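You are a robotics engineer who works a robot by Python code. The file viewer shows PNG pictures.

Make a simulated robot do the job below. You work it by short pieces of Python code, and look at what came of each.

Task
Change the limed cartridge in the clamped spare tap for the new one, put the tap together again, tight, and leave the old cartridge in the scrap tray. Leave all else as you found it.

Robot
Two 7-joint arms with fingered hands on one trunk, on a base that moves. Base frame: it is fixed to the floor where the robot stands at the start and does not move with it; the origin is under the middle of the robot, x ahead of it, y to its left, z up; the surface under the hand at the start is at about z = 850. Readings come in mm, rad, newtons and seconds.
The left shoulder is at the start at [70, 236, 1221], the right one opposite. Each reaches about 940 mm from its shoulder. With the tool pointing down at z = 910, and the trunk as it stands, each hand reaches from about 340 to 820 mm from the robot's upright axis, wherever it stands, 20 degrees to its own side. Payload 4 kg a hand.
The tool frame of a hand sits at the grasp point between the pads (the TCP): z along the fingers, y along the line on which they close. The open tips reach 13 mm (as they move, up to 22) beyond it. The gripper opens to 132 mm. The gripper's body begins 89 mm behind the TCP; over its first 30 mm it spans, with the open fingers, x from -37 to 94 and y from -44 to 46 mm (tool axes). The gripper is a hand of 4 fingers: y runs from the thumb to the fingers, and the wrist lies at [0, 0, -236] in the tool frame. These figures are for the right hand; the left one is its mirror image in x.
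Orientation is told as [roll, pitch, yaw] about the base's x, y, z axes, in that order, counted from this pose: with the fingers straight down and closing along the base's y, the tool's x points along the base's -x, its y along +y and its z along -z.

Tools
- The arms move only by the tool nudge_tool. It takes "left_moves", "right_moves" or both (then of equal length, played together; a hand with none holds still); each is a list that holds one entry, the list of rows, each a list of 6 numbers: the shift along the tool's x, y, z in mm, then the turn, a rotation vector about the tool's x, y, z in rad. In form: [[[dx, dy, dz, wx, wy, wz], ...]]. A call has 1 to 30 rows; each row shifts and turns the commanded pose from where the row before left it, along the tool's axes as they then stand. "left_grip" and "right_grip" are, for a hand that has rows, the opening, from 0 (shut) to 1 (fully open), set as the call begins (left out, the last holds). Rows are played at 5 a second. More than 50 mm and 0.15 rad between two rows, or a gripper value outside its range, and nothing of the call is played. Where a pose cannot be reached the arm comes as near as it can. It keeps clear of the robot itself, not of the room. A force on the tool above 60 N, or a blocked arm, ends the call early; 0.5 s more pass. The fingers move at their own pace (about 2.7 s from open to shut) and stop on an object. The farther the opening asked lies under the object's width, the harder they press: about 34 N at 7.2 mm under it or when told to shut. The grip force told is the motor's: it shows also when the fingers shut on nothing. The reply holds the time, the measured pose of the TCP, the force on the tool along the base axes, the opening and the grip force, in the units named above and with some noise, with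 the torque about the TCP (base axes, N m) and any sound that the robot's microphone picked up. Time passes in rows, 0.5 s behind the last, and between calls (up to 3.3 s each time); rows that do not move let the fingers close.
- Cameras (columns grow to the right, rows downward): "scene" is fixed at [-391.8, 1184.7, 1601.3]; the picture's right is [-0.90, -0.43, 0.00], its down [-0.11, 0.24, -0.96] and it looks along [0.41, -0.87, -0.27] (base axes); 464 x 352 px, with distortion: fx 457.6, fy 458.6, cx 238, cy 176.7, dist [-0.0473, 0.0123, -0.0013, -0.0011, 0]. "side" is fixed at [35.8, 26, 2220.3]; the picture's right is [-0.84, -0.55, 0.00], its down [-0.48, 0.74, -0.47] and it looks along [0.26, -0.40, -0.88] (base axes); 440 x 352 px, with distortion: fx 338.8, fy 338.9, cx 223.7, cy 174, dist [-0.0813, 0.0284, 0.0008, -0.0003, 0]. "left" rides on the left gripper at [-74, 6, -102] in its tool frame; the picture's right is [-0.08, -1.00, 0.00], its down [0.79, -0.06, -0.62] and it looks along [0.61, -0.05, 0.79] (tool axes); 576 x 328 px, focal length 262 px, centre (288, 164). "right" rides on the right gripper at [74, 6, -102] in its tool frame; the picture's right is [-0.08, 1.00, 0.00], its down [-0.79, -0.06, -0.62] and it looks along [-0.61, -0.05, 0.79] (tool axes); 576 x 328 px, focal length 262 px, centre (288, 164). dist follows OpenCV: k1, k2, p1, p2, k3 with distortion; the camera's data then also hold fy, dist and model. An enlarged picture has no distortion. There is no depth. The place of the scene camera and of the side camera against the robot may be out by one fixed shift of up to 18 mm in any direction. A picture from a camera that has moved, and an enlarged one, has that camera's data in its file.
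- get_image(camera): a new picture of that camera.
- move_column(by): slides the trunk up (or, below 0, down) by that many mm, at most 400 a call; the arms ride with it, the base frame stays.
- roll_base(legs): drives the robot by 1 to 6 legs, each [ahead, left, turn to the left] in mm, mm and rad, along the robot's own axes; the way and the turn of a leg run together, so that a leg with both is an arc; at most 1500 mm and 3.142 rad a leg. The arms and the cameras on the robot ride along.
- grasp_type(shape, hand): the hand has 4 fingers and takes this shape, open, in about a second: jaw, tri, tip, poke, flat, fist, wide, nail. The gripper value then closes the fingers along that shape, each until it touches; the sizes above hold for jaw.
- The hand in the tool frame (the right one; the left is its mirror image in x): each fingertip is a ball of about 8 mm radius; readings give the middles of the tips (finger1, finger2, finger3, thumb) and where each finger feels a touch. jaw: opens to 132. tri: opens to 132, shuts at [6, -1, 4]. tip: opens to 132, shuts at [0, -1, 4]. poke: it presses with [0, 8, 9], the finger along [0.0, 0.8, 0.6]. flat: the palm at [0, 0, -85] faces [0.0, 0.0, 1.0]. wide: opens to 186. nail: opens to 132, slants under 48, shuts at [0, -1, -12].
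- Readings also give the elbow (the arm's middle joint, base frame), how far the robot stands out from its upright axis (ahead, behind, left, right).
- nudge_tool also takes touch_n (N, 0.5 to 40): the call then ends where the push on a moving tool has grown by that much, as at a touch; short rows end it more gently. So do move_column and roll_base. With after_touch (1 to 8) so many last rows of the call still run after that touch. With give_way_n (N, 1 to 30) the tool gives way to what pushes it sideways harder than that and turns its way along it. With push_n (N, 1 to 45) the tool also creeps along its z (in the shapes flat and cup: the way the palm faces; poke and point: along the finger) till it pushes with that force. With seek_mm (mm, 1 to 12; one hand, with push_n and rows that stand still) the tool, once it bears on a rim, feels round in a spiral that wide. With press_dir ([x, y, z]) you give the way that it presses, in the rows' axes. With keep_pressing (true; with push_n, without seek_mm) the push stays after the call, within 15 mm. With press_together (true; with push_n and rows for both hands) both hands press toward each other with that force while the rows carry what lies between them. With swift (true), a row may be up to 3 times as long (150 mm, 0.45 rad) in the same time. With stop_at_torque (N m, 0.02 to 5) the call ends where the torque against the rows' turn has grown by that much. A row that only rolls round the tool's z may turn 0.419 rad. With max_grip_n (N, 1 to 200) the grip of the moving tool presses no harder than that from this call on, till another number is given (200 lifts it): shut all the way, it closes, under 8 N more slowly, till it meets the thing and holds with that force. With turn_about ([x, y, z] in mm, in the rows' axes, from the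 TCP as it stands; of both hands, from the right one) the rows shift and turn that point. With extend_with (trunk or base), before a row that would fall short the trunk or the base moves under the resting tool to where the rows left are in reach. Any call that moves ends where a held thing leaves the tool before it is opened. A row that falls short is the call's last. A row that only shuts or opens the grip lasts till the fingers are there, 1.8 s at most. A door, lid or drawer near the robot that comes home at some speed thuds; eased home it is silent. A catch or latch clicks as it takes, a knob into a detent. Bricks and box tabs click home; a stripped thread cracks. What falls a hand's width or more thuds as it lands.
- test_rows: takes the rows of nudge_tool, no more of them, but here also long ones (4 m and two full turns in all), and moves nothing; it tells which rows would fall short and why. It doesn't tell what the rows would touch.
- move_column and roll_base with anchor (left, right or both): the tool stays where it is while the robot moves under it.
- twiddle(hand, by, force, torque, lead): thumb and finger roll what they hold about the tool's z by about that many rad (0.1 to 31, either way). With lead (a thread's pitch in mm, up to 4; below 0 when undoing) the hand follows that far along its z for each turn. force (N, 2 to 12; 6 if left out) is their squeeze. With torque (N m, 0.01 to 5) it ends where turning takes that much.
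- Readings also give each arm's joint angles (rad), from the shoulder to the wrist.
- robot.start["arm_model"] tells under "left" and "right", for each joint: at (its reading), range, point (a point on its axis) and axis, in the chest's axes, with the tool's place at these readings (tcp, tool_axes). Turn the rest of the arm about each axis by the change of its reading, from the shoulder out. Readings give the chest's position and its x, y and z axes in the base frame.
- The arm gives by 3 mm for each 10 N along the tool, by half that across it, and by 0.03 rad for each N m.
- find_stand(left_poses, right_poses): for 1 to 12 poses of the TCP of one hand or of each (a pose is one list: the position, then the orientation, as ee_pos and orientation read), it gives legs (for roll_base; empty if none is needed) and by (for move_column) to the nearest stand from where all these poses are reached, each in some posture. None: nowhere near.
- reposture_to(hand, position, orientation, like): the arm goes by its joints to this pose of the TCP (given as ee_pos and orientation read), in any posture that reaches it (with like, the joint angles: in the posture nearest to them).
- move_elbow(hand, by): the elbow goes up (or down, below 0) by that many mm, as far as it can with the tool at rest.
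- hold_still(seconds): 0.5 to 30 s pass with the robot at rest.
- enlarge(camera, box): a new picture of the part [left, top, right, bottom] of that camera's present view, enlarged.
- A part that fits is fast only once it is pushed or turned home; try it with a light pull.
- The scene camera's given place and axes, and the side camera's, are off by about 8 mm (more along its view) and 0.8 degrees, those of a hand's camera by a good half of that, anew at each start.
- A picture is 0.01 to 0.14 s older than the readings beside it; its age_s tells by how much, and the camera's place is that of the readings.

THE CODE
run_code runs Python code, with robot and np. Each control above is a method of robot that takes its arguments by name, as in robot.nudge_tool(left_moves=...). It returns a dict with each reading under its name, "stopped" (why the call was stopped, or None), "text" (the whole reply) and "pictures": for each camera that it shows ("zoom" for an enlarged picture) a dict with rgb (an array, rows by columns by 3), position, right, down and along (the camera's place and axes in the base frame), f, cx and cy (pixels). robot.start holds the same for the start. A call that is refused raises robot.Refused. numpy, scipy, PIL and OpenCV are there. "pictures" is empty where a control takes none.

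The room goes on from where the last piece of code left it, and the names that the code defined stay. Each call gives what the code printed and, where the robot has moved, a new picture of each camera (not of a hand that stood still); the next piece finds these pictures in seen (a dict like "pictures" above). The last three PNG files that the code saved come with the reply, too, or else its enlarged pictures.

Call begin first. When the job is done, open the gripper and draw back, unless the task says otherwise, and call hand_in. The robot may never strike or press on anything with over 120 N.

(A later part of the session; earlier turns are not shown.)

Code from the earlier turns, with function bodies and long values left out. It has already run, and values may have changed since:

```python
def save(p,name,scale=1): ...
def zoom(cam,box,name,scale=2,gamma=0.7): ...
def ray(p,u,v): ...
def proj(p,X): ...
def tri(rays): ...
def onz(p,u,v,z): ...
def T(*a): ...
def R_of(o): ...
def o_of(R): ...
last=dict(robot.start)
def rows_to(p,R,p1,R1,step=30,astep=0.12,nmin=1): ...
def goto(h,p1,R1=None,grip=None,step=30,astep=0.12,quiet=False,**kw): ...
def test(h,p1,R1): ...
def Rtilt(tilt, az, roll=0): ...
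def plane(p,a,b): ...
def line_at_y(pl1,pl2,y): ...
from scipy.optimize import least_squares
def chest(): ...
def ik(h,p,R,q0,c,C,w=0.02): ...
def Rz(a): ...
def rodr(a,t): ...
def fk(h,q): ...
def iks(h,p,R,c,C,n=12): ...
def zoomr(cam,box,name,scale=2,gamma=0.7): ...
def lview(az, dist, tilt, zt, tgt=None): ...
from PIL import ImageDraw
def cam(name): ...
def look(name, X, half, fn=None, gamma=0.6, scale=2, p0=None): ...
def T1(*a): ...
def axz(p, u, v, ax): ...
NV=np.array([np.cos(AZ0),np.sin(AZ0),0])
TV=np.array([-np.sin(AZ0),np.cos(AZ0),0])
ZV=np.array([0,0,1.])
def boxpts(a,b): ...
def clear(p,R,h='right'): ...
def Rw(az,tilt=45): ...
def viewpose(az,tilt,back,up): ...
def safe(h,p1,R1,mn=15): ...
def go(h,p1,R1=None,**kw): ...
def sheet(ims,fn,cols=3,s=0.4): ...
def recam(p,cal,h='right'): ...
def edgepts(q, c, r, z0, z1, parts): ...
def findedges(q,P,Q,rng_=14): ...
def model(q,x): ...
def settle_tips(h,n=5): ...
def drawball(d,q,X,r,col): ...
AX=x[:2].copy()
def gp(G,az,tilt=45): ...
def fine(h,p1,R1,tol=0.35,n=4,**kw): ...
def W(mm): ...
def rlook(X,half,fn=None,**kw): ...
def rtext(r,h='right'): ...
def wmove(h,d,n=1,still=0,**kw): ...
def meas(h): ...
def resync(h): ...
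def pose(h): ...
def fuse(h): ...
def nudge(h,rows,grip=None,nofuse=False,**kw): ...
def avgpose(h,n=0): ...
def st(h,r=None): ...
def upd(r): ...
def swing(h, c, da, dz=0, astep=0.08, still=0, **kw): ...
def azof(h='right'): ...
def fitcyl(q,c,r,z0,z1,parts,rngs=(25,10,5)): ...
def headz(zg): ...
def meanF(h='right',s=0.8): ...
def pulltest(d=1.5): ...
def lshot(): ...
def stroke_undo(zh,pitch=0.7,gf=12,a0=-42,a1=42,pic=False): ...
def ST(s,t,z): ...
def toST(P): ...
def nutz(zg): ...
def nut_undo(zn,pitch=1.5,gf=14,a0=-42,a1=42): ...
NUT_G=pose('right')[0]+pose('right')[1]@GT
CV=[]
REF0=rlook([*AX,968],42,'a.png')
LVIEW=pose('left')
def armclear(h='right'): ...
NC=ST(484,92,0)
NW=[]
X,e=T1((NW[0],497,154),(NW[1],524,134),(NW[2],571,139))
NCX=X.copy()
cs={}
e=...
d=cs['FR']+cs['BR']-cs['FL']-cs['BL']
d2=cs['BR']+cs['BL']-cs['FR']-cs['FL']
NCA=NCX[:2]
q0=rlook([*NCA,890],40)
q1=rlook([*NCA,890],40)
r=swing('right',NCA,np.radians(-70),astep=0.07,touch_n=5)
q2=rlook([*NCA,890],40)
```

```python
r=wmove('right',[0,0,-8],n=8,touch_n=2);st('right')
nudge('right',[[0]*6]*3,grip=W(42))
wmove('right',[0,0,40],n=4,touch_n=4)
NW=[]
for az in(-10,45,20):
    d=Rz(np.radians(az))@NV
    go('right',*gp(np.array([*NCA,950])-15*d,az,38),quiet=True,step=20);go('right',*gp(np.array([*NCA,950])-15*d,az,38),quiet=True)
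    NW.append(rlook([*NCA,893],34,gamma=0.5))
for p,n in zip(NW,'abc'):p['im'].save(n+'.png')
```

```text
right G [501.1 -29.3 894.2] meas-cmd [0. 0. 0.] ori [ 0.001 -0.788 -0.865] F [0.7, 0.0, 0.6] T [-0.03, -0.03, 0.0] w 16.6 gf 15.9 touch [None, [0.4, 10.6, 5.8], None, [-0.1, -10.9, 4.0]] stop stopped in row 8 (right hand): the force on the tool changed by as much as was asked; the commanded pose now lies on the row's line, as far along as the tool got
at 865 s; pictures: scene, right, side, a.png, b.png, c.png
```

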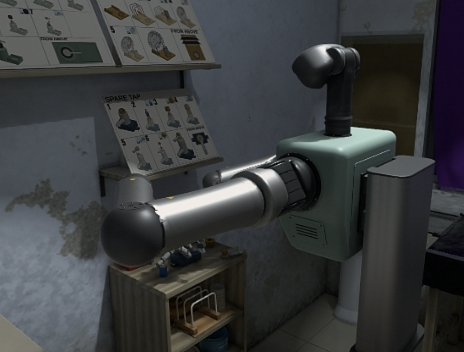

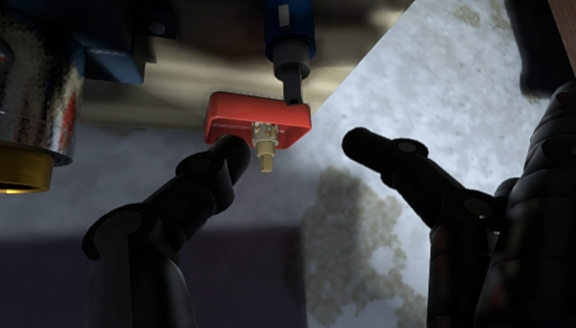

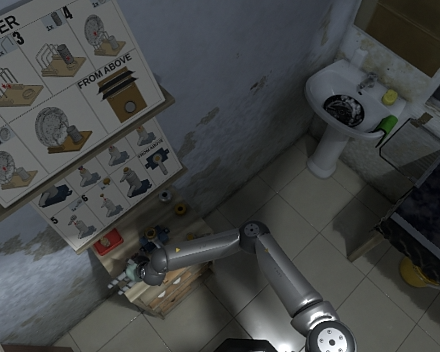

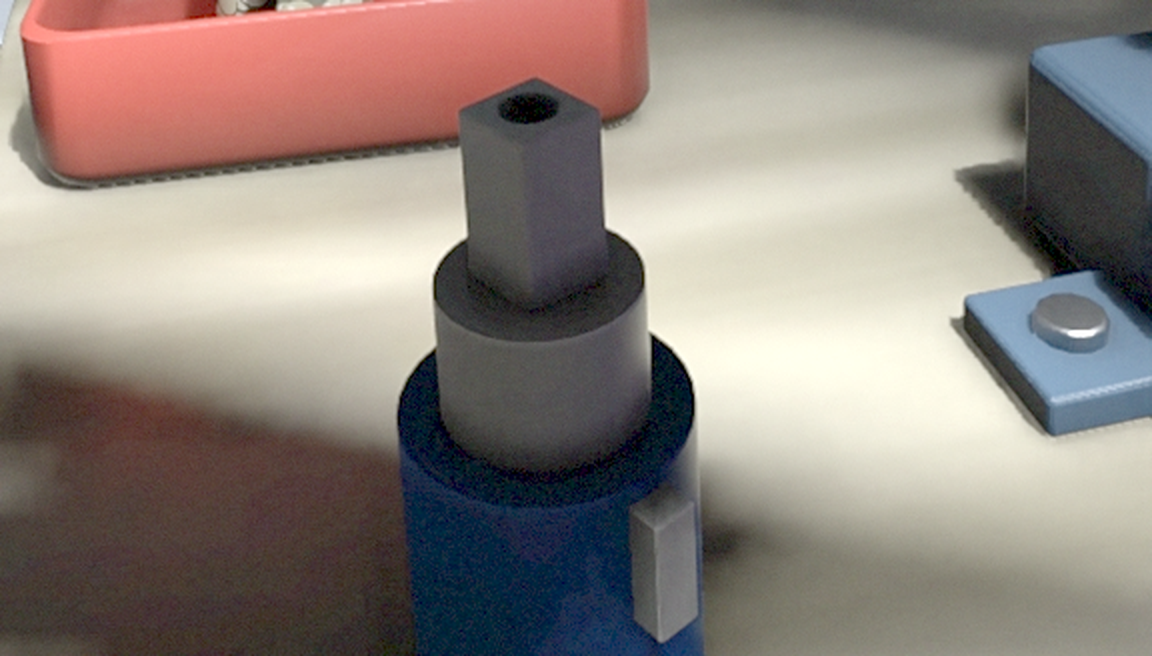

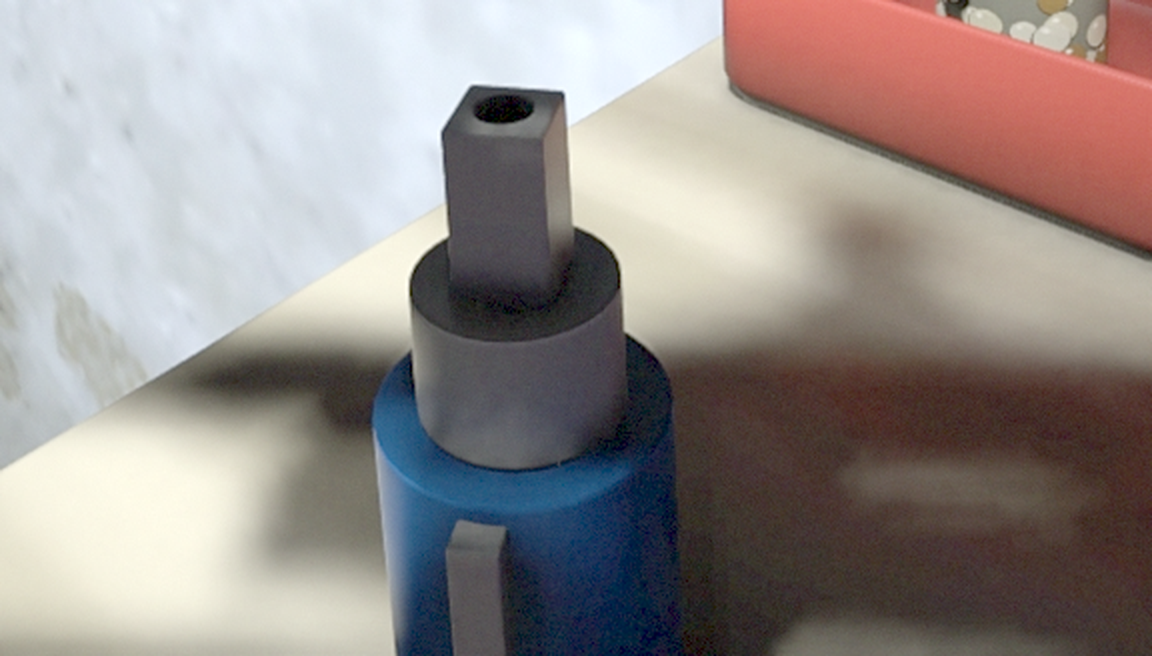

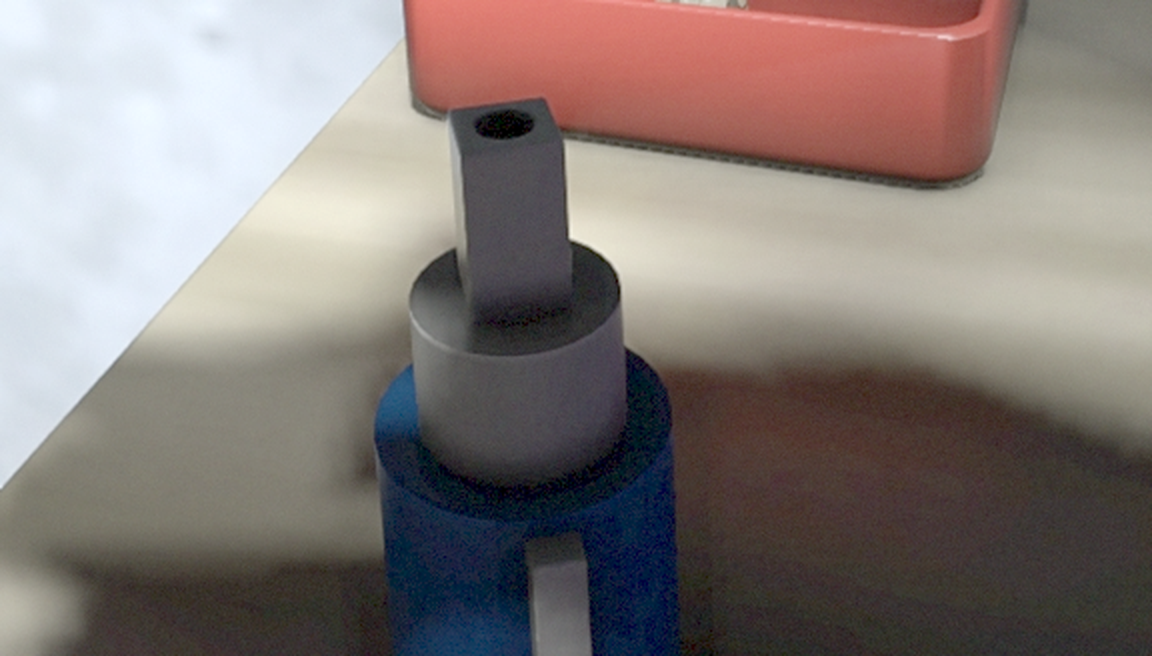

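```python
X,e=T1((NW[0],528,108),(NW[1],503,109),(NW[2],504,124));print(toST(X),e)
A,e1=T1((NW[0],655,528),(NW[1],447,543),(NW[2],532,563));B,e2=T1((NW[0],692,503),(NW[1],496,547),(NW[2],584,558))
d=toST((A+B)/2-X);lug=np.degrees(np.arctan2(d[1],d[0]));print(d,e1,e2,lug,np.linalg.norm(A-B))
NCA=X[:2];azg=lug+180
go('right',*gp([*NCA,930],azg,45),quiet=True)
go('right',*gp([*NCA,893.7],azg,45),step=8,touch_n=4);go('right',*gp([*NCA,893.7],azg,45))
q0=rlook([*NCA,885],42)
r=nudge('right',[[0]*6]*6,grip=W(8),max_grip_n=16);st('right')
wmove('right',[0,0,30],n=5)
q1=rlook([*NCA,915],42)
sheet([q0['im'],q1['im']],'a.png',1,1)
```

```text
[493.1  94.6 917.8] [0.3 0.7 0.4]
[-15.8  -8.8 -34.3] [0.7 0.8 0.1] [0.7 1.2 0.4] -150.8838537339211 4.658322061834352
right G [501.1 -29.9 893.6] meas-cmd [-0.3  0.6 -0.4] ori [ 0.006 -0.786  0.251] F [-0.8, -0.6, 0.1] T [0.03, -0.03, 0.0] w 41.2 gf 0.0 touch None stop None
right G [501.2 -30.1 893.7] meas-cmd [-0.5  0.7 -0.3] ori [ 0.006 -0.786  0.251] F [-0.5, -0.5, 0.2] T [-0.04, -0.01, 0.03] w 41.2 gf 0.1 touch None stop None
right G [501.2 -30.1 893.7] meas-cmd [-0.5  0.7 -0.4] ori [ 0.006 -0.786  0.251] F [0.9, -0.6, -0.5] T [0.04, 0.0, -0.03] w 19.1 gf 7.4 touch [None, [0.5, 10.5, 5.5], None, [-1.0, -10.7, 4.2]] stop None
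at 872 s; pictures: scene, right, side, a.png
```

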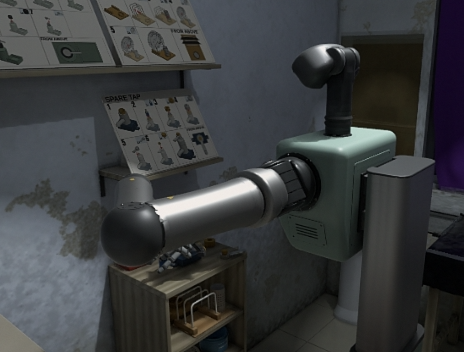

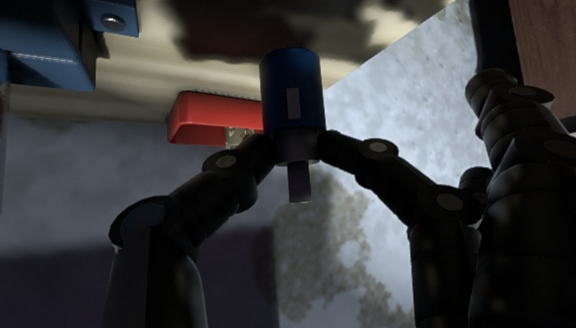

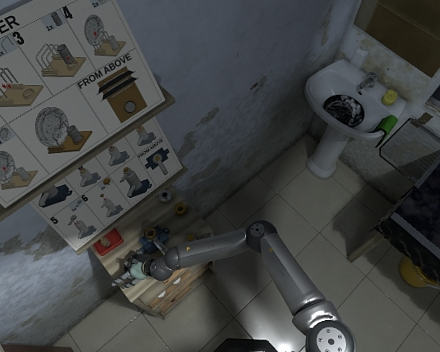

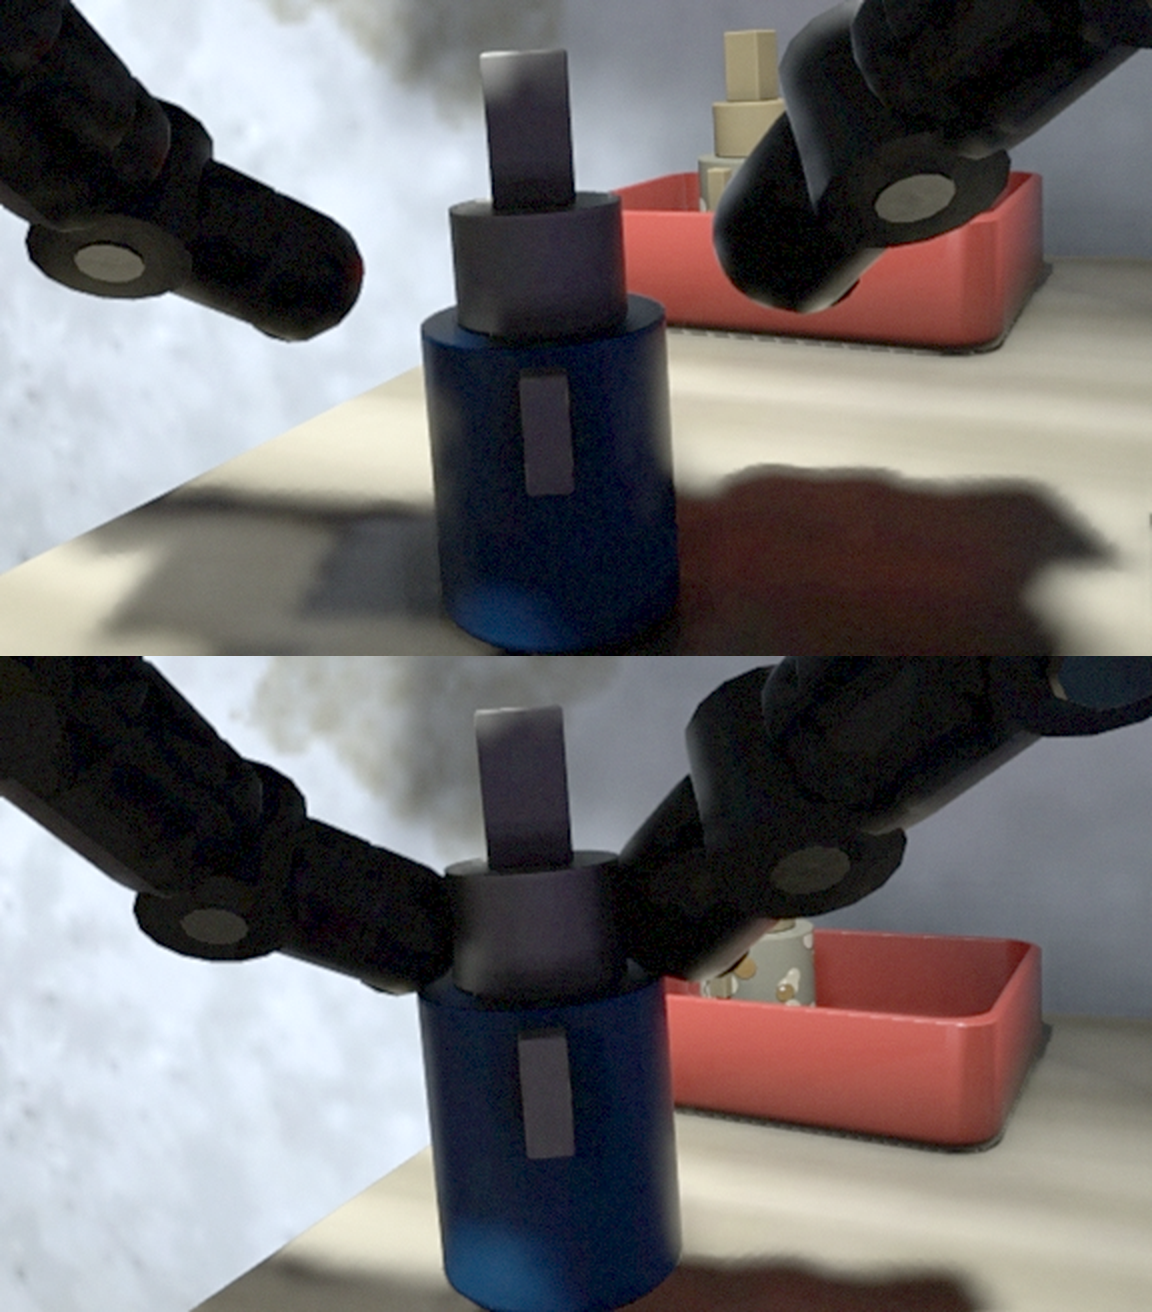

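```python
go('right',*gp([*NCA,1015],15,45),step=15,astep=0.06,quiet=True)
go('right',*gp([*AX,1015],0,45),step=15,astep=0.06)
go('left',*LVIEW);go('left',*LVIEW)
go('right',*gp([*AX,1008],0,45),step=4,touch_n=3);go('right',*gp([*AX,1008],0,45),touch_n=3)
q=rlook([*AX,972],42,'a.png');L=look('left',[*AX,970],40,'b.png')
```

```text
right G [ 497.3 -173.5 1014.2] meas-cmd [ 0.   0.1 -1.3] ori [-0.004 -0.784 -0.248] F [-0.3, 0.0, -0.2] T [-0.01, -0.03, 0.05] w 19.1 gf 7.6 touch [None, [-0.2, 9.4, 5.1], None, [-1.3, -11.5, 3.9]] stop None
left G [ 383.3  105.5 1022.2] meas-cmd [-0.1  0.2 -0.7] ori [0.006 0.783 1.921] F [0.8, -0.3, 0.3] T [0.04, -0.05, 0.0] w 131.9 gf 0.1 touch None stop None
left G [ 384.   105.  1023.2] meas-cmd [ 0.9 -0.4  0.2] ori [0.006 0.784 1.923] F [-0.3, 0.2, -0.7] T [0.0, -0.01, 0.0] w 131.9 gf 0.0 touch None stop None
right G [ 497.8 -173.8 1008.1] meas-cmd [ 1.2 -0.8  0.2] ori [-0.005 -0.783 -0.247] F [0.1, -0.3, -1.4] T [0.0, 0.01, -0.03] w 19.1 gf 7.1 touch [None, [0.2, 9.9, 5.0], None, [-1.4, -11.1, 4.3]] stop None
right G [ 497.3 -173.4 1008. ] meas-cmd [-0.2  0.3 -0.1] ori [-0.003 -0.783 -0.247] F [0.0, -0.5, -0.6] T [-0.02, -0.02, -0.01] w 19.1 gf 7.1 touch [None, [-0.9, 9.2, 4.5], None, [-0.9, -10.5, 3.9]] stop None
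at 880 s; pictures: scene, right, left, side, a.png, b.png
```

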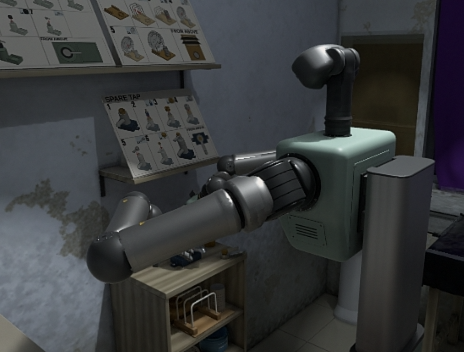

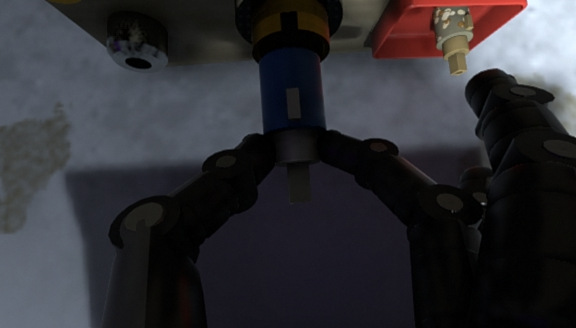

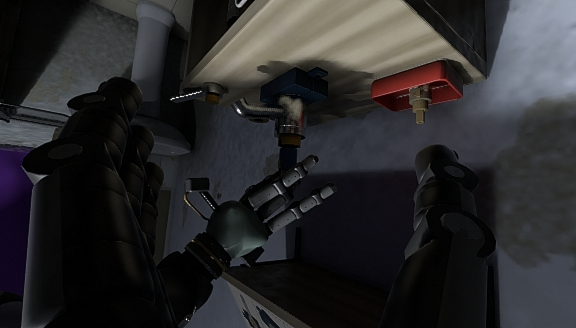

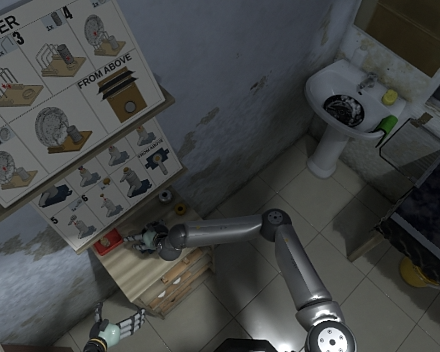

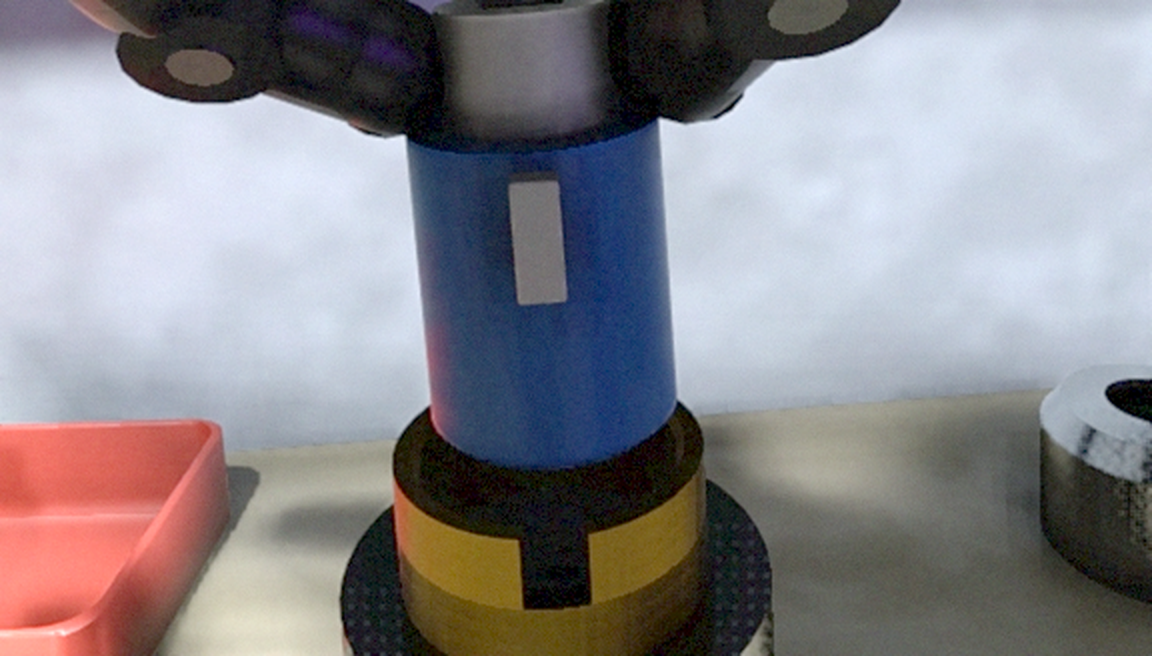

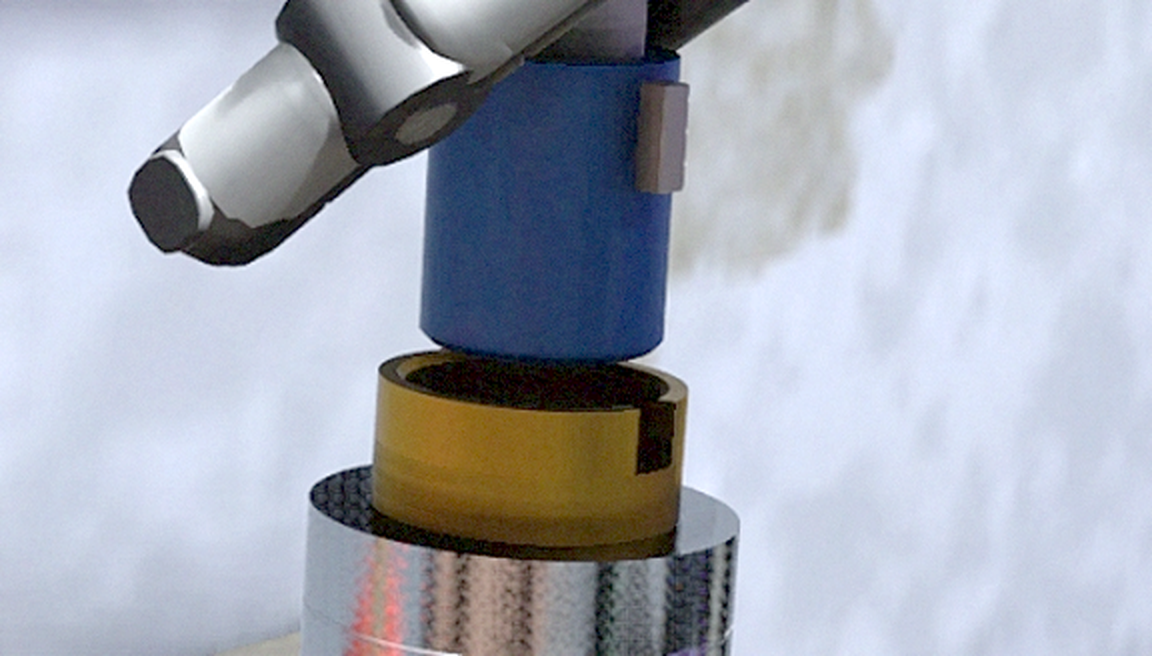

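```python
def mid(p,a_,b_): 
    A=axz(p,*a_,AX);B=axz(p,*b_,AX);return np.array([(A[0]+B[0])/2,(A[0]-B[0])/2,(A[1]+B[1])/2])
def latdir(p):
    w=AX-p['position'][:2];w/=np.linalg.norm(w);return np.array([-w[1],w[0]])
cR=mid(q,(431,415),(677,400));sR=mid(q,(393,462),(704,443));tR=mid(q,(407,140),(659,120))
cL=mid(L,(420,320),(664,335));sL=mid(L,(379,373),(688,392));tL=mid(L,(428,152),(672,200))
print(cR,sR,tR,'lug',mid(q,(519,305),(567,302)),'notch',mid(q,(520,540),(589,534)));print(cL,sL,tL)
dxy=np.linalg.solve(np.array([latdir(q),latdir(L)]),[sR[0]-cR[0],sL[0]-cL[0]]);print(dxy)
wmove('right',[*dxy,0],nofuse=True)
r=wmove('right',[0,0,-20],n=14,touch_n=3,nofuse=True);st('right')
q=rlook([*AX,965],42,'a.png');L=look('left',[*AX,965],40,'b.png')
```

```text
[ -1.48  15.13 964.99] [ -0.595  19.145 959.84 ] [ -0.51  14.95 999.75] lug [ -0.695   2.935 977.55 ] notch [ -0.775   4.355 946.725]
[  3.015  14.835 969.01 ] [  3.645  18.815 962.24 ] [  3.155  14.875 987.585]
[0.345 0.824]
right G [ 497.6 -172.6  988. ] meas-cmd [-0.5  0.1 -0. ] ori [-0.005 -0.783 -0.247] F [-1.0, 0.0, -0.8] T [0.02, 0.0, 0.01] w 18.5 gf 7.2 touch [None, [0.1, 10.1, 6.0], None, [-0.8, -10.5, 3.4]] stop None
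at 884 s; pictures: scene, right, side, a.png, b.png
```

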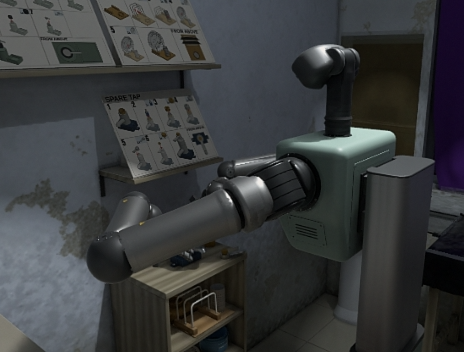

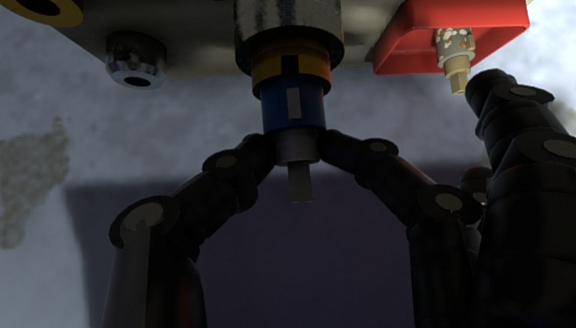

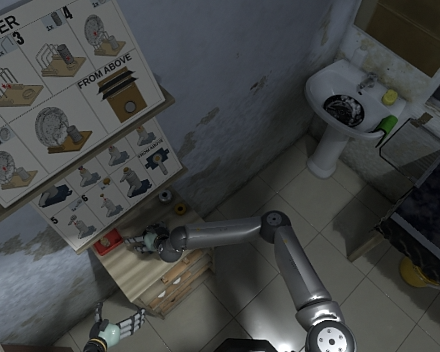

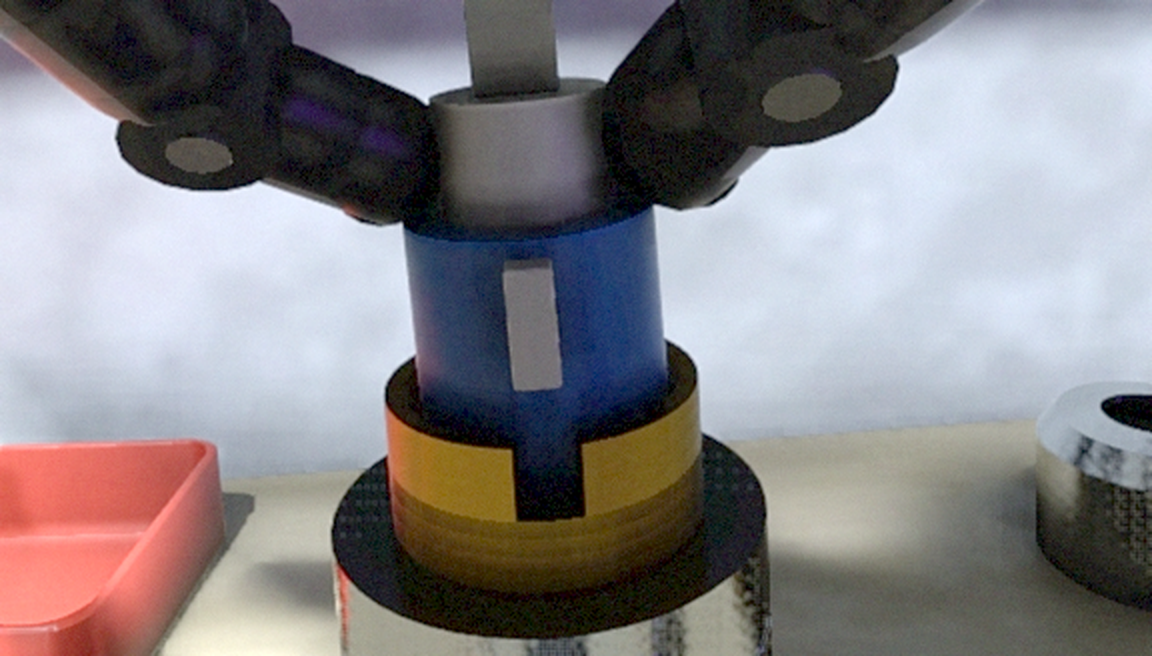

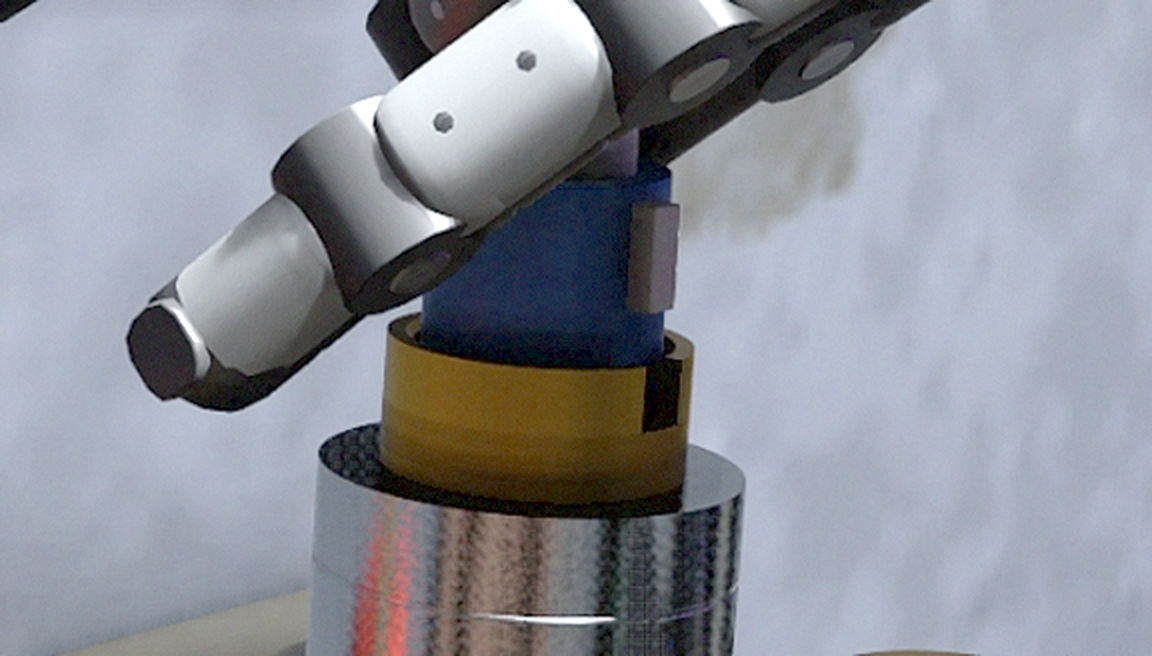

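```python
wmove('right',-TV*0.7,nofuse=True)
r=wmove('right',[0,0,-16],n=16,touch_n=3,nofuse=True);st('right');print(meanF())
q=rlook([*AX,968],42,'a.png');L=look('left',[*AX,965],40,'b.png')
```

```text
right G [ 495.8 -173.   976.5] meas-cmd [0. 0. 0.] ori [-0.003 -0.783 -0.249] F [0.4, 0.0, 1.1] T [0.01, -0.01, -0.02] w 18.0 gf 9.8 touch [None, [-0.5, 10.8, 5.7], None, [-0.5, -10.6, 3.2]] stop stopped in row 16 (right hand): the force on the tool changed by as much as was asked; the commanded pose now lies on the row's line, as far along as the tool got
[-0.36  0.47  0.8 ]
at 889 s; pictures: scene, right, side, a.png, b.png
```

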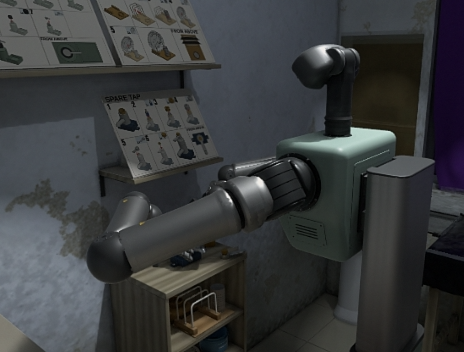

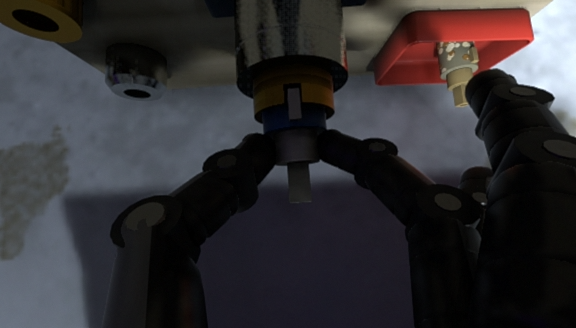

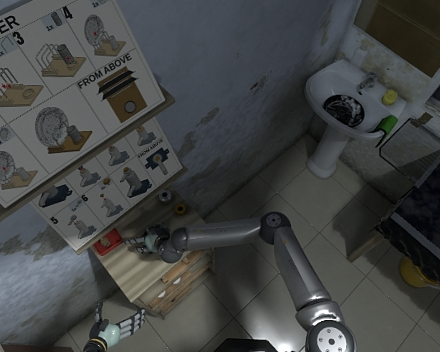

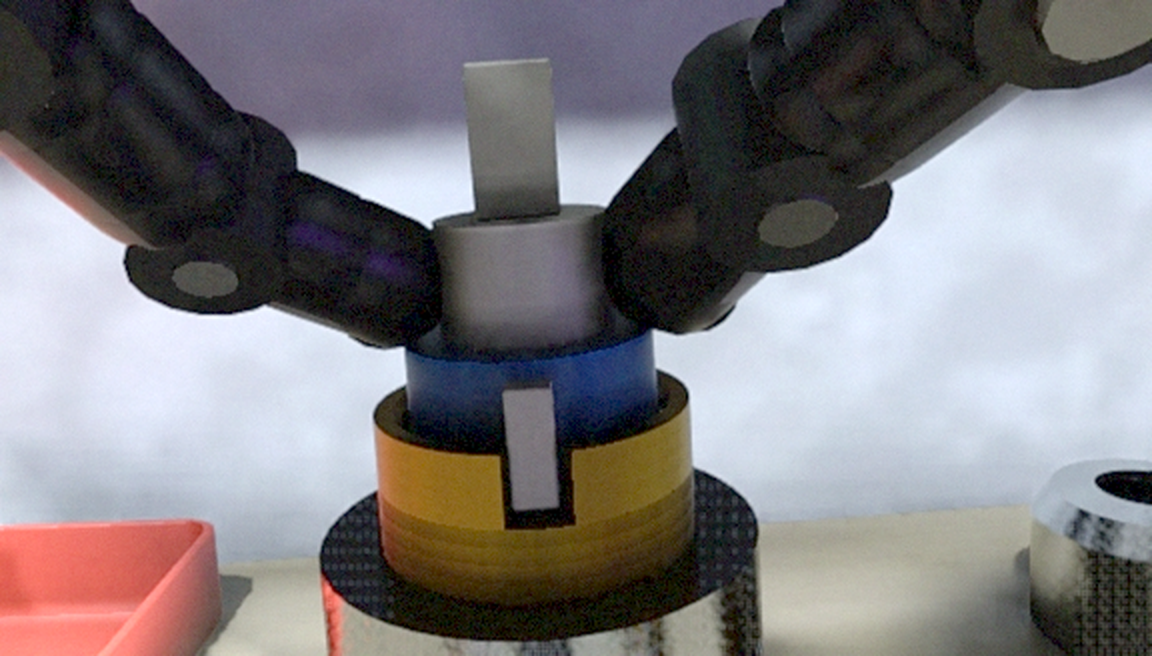

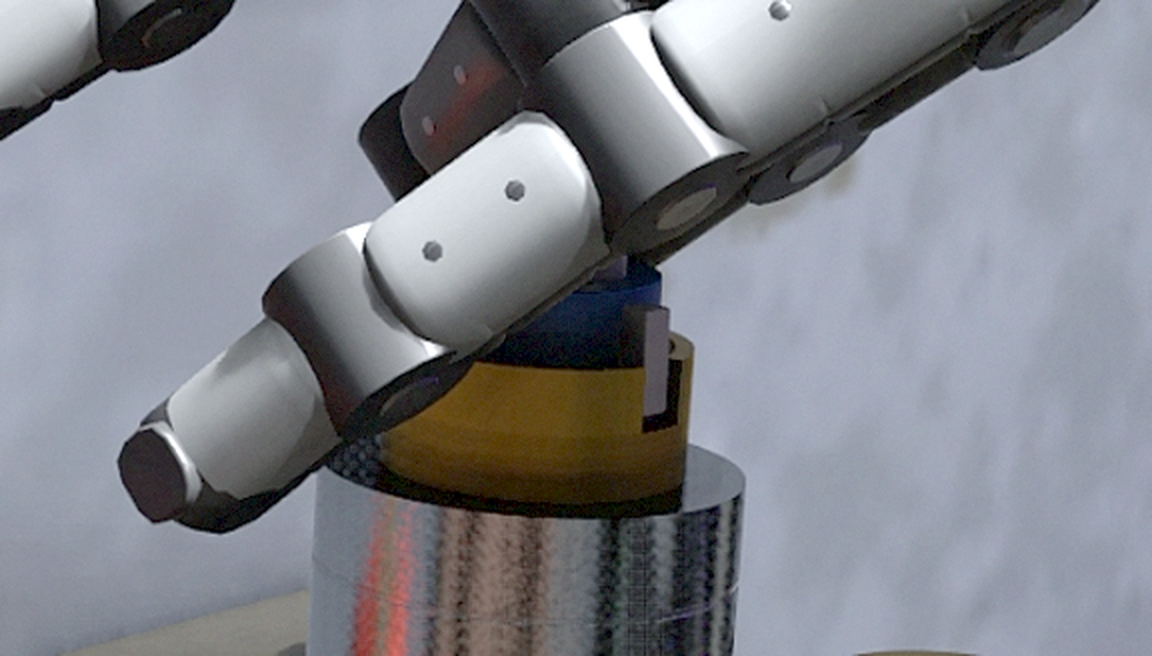

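```python
for i in range(5):
    r=wmove('right',[0,0,-1.5],n=2,nofuse=True);F=meanF();print(F,r['right_ee_pos'],r['right_width'])
    if F[2]>8:break
q=rlook([*AX,968],42)
sheet([REF0['im'].crop((300,0,850,656)),q['im'].crop((300,0,850,656))],'a.png',2,1.2)
```

```text
[ 0.17 -0.48  3.86] [492.3, -171.4, 979.6] 17.0
[-0.79 -0.1   5.3 ] [494.4, -172.1, 977.9] 17.4
[-0.39  0.46  7.56] [494.2, -172.2, 977.8] 17.4
[-0.24  0.37  8.94] [494.3, -172.3, 977.7] 17.4
at 895 s; pictures: scene, side, a.png
```

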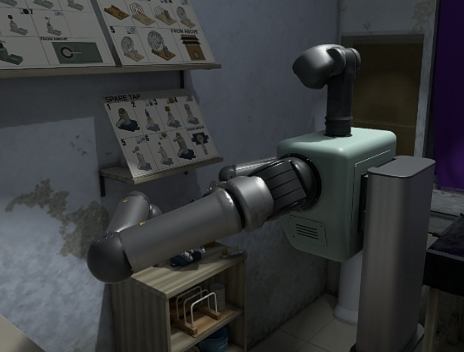

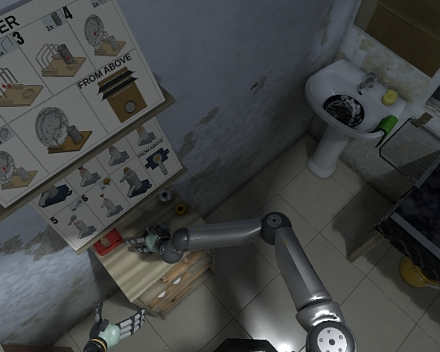

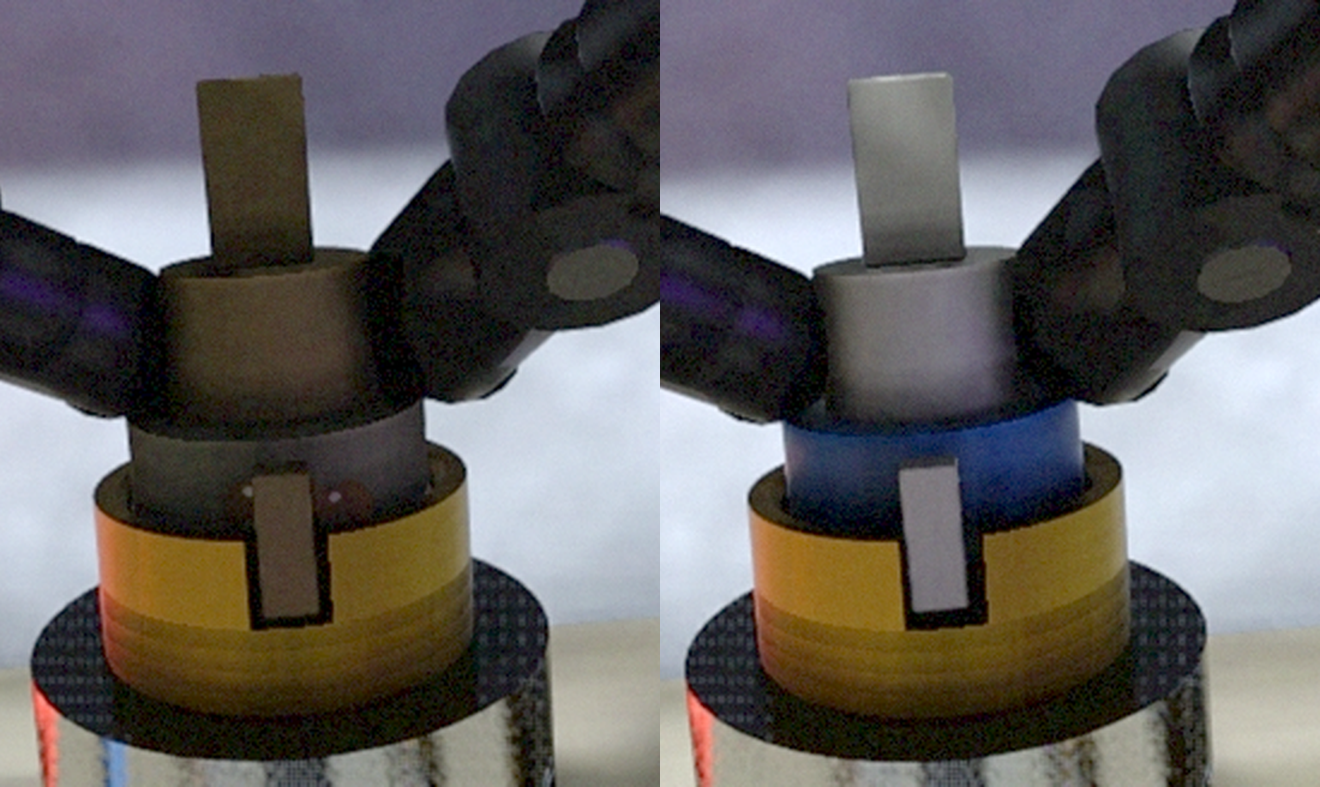

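```python
wmove('right',[0,0,5],n=2,nofuse=True);print(meanF())
nudge('right',[[0]*6]*3,grip=W(42));resync('right')
wmove('right',[0,0,40],n=4,touch_n=4)
CV2=[]
for az in(-30,0,30):
    go('right',*gp(np.array([*AX,1022])-20*NV,az,40),quiet=True)
    CV2.append(rlook([*AX,968],38))
sheet([CV[1]['im'].crop((280,0,820,656)),CV2[0]['im'].crop((280,0,820,656)),CV[2]['im'].crop((280,0,820,656)),CV2[1]['im'].crop((280,0,820,656))],'a.png',2,1)
CV2[2]['im'].save('b.png')
```

```text
[0.39 0.74 2.91]
at 906 s; pictures: scene, right, side, a.png, b.png
```

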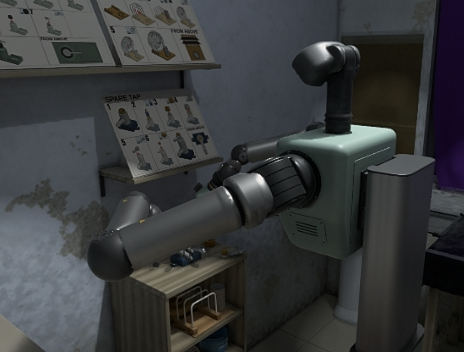

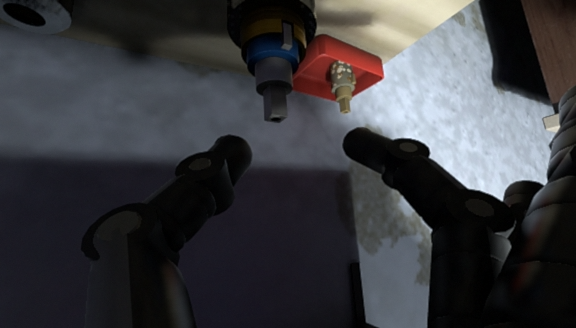

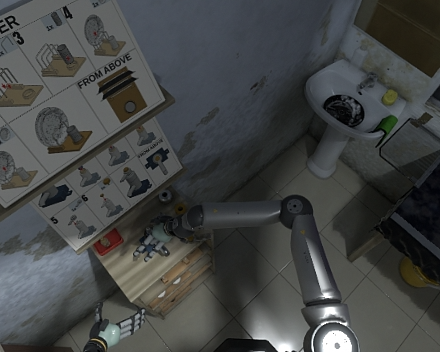

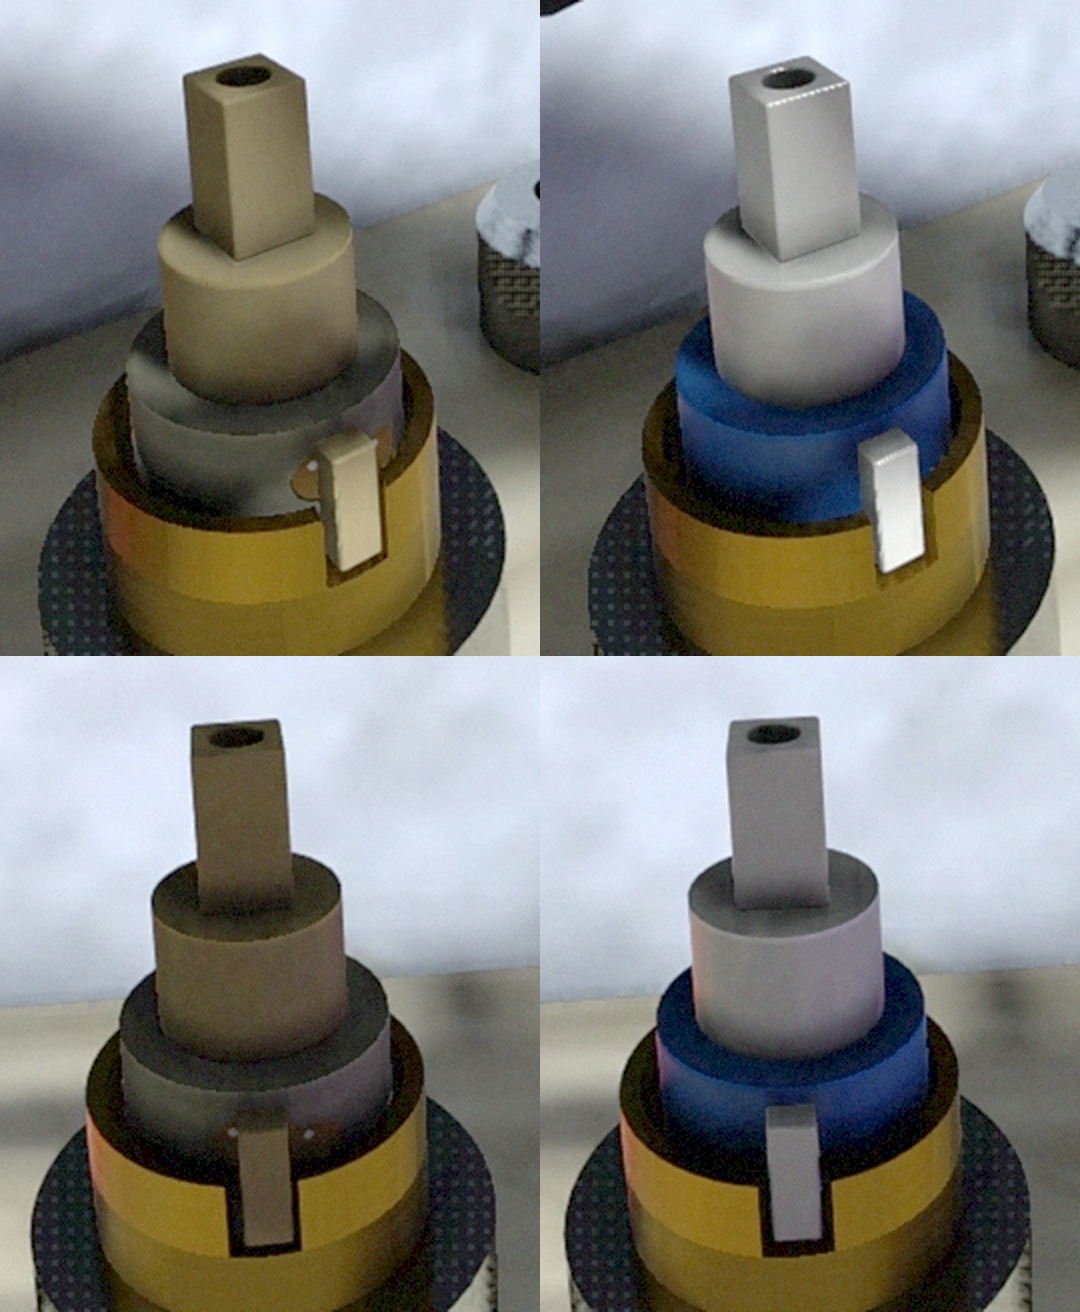

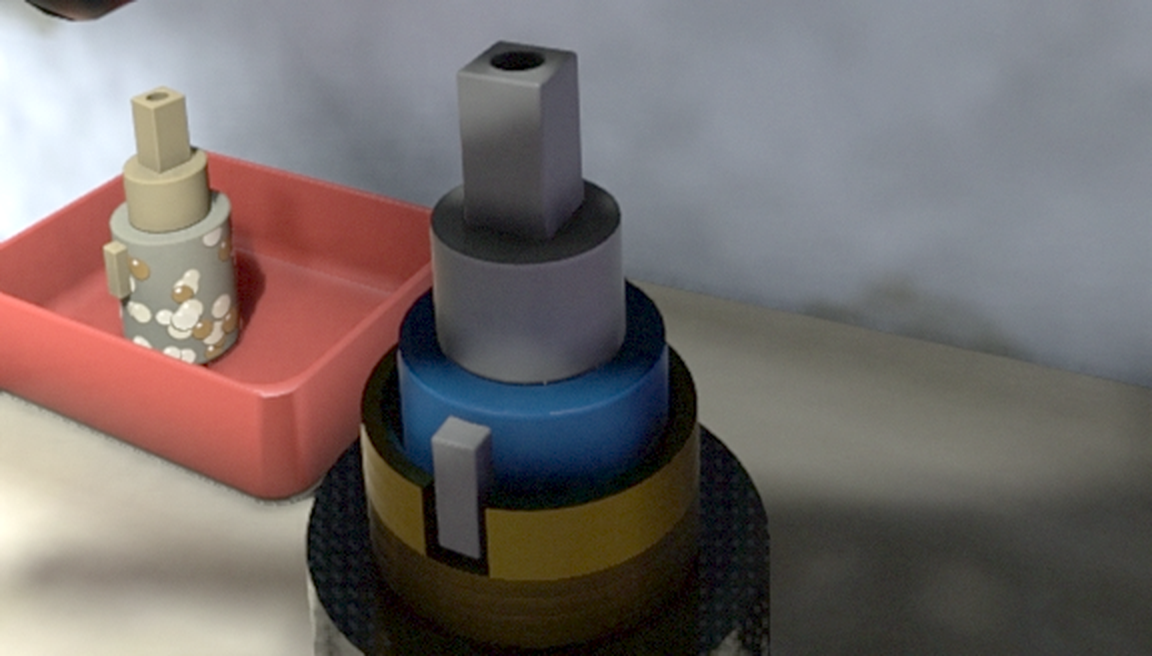

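```python
def fitfull(q,c,r,z0,z1,parts,rngs=(25,10,5)):
    # xy of an upright cylinder of known size and height from one view
    y=np.array(c,float);m=lambda y:edgepts(q,y,r,z0,z1,parts)
    for rr in rngs:
        e,n,wt=findedges(q,*m(y),rr)
        s=least_squares(lambda y:((proj(q,m(y)[0])-e)*n).sum(1)*wt,y,loss='soft_l1',f_scale=1.5);y=s.x
    im=q['im'].copy();d=ImageDraw.Draw(im)
    for u,v in proj(q,m(y)[0]):d.ellipse([u-3,v-3,u+3,v+3],fill=(0,255,0))
    return y,np.median(np.abs(s.fun)),im
nudge('right',[[0]*6],grip=W(62))
go('right',*gp(ST(470,-130,1020),25,35),quiet=True)
go('right',*gp(ST(490,-205,960),25,30),quiet=True)
go('right',*gp(NUT_G+ZV*40,25,30),quiet=True,step=20);go('right',*gp(NUT_G+ZV*40,25,30))
q=rlook([*NUT_G[:2],870],40)
y,e,im=fitfull(q,NUT_G[:2],23.9,868,875.3,['side','back','front']);print(y,NUT_G,e);im.save('a.png')
```

```text
right G [ 487.1 -340.1  911.2] meas-cmd [ 0.1 -0.7  0.9] ori [ 0.003 -0.521  0.185] F [-0.6, 0.4, 0.7] T [0.02, 0.02, -0.02] w 61.4 gf 0.0 touch None stop None
[ 484.288 -340.964] [ 487.148 -340.076  871.214] 2.7466497590482217
at 911 s; pictures: scene, right, side, a.png
```

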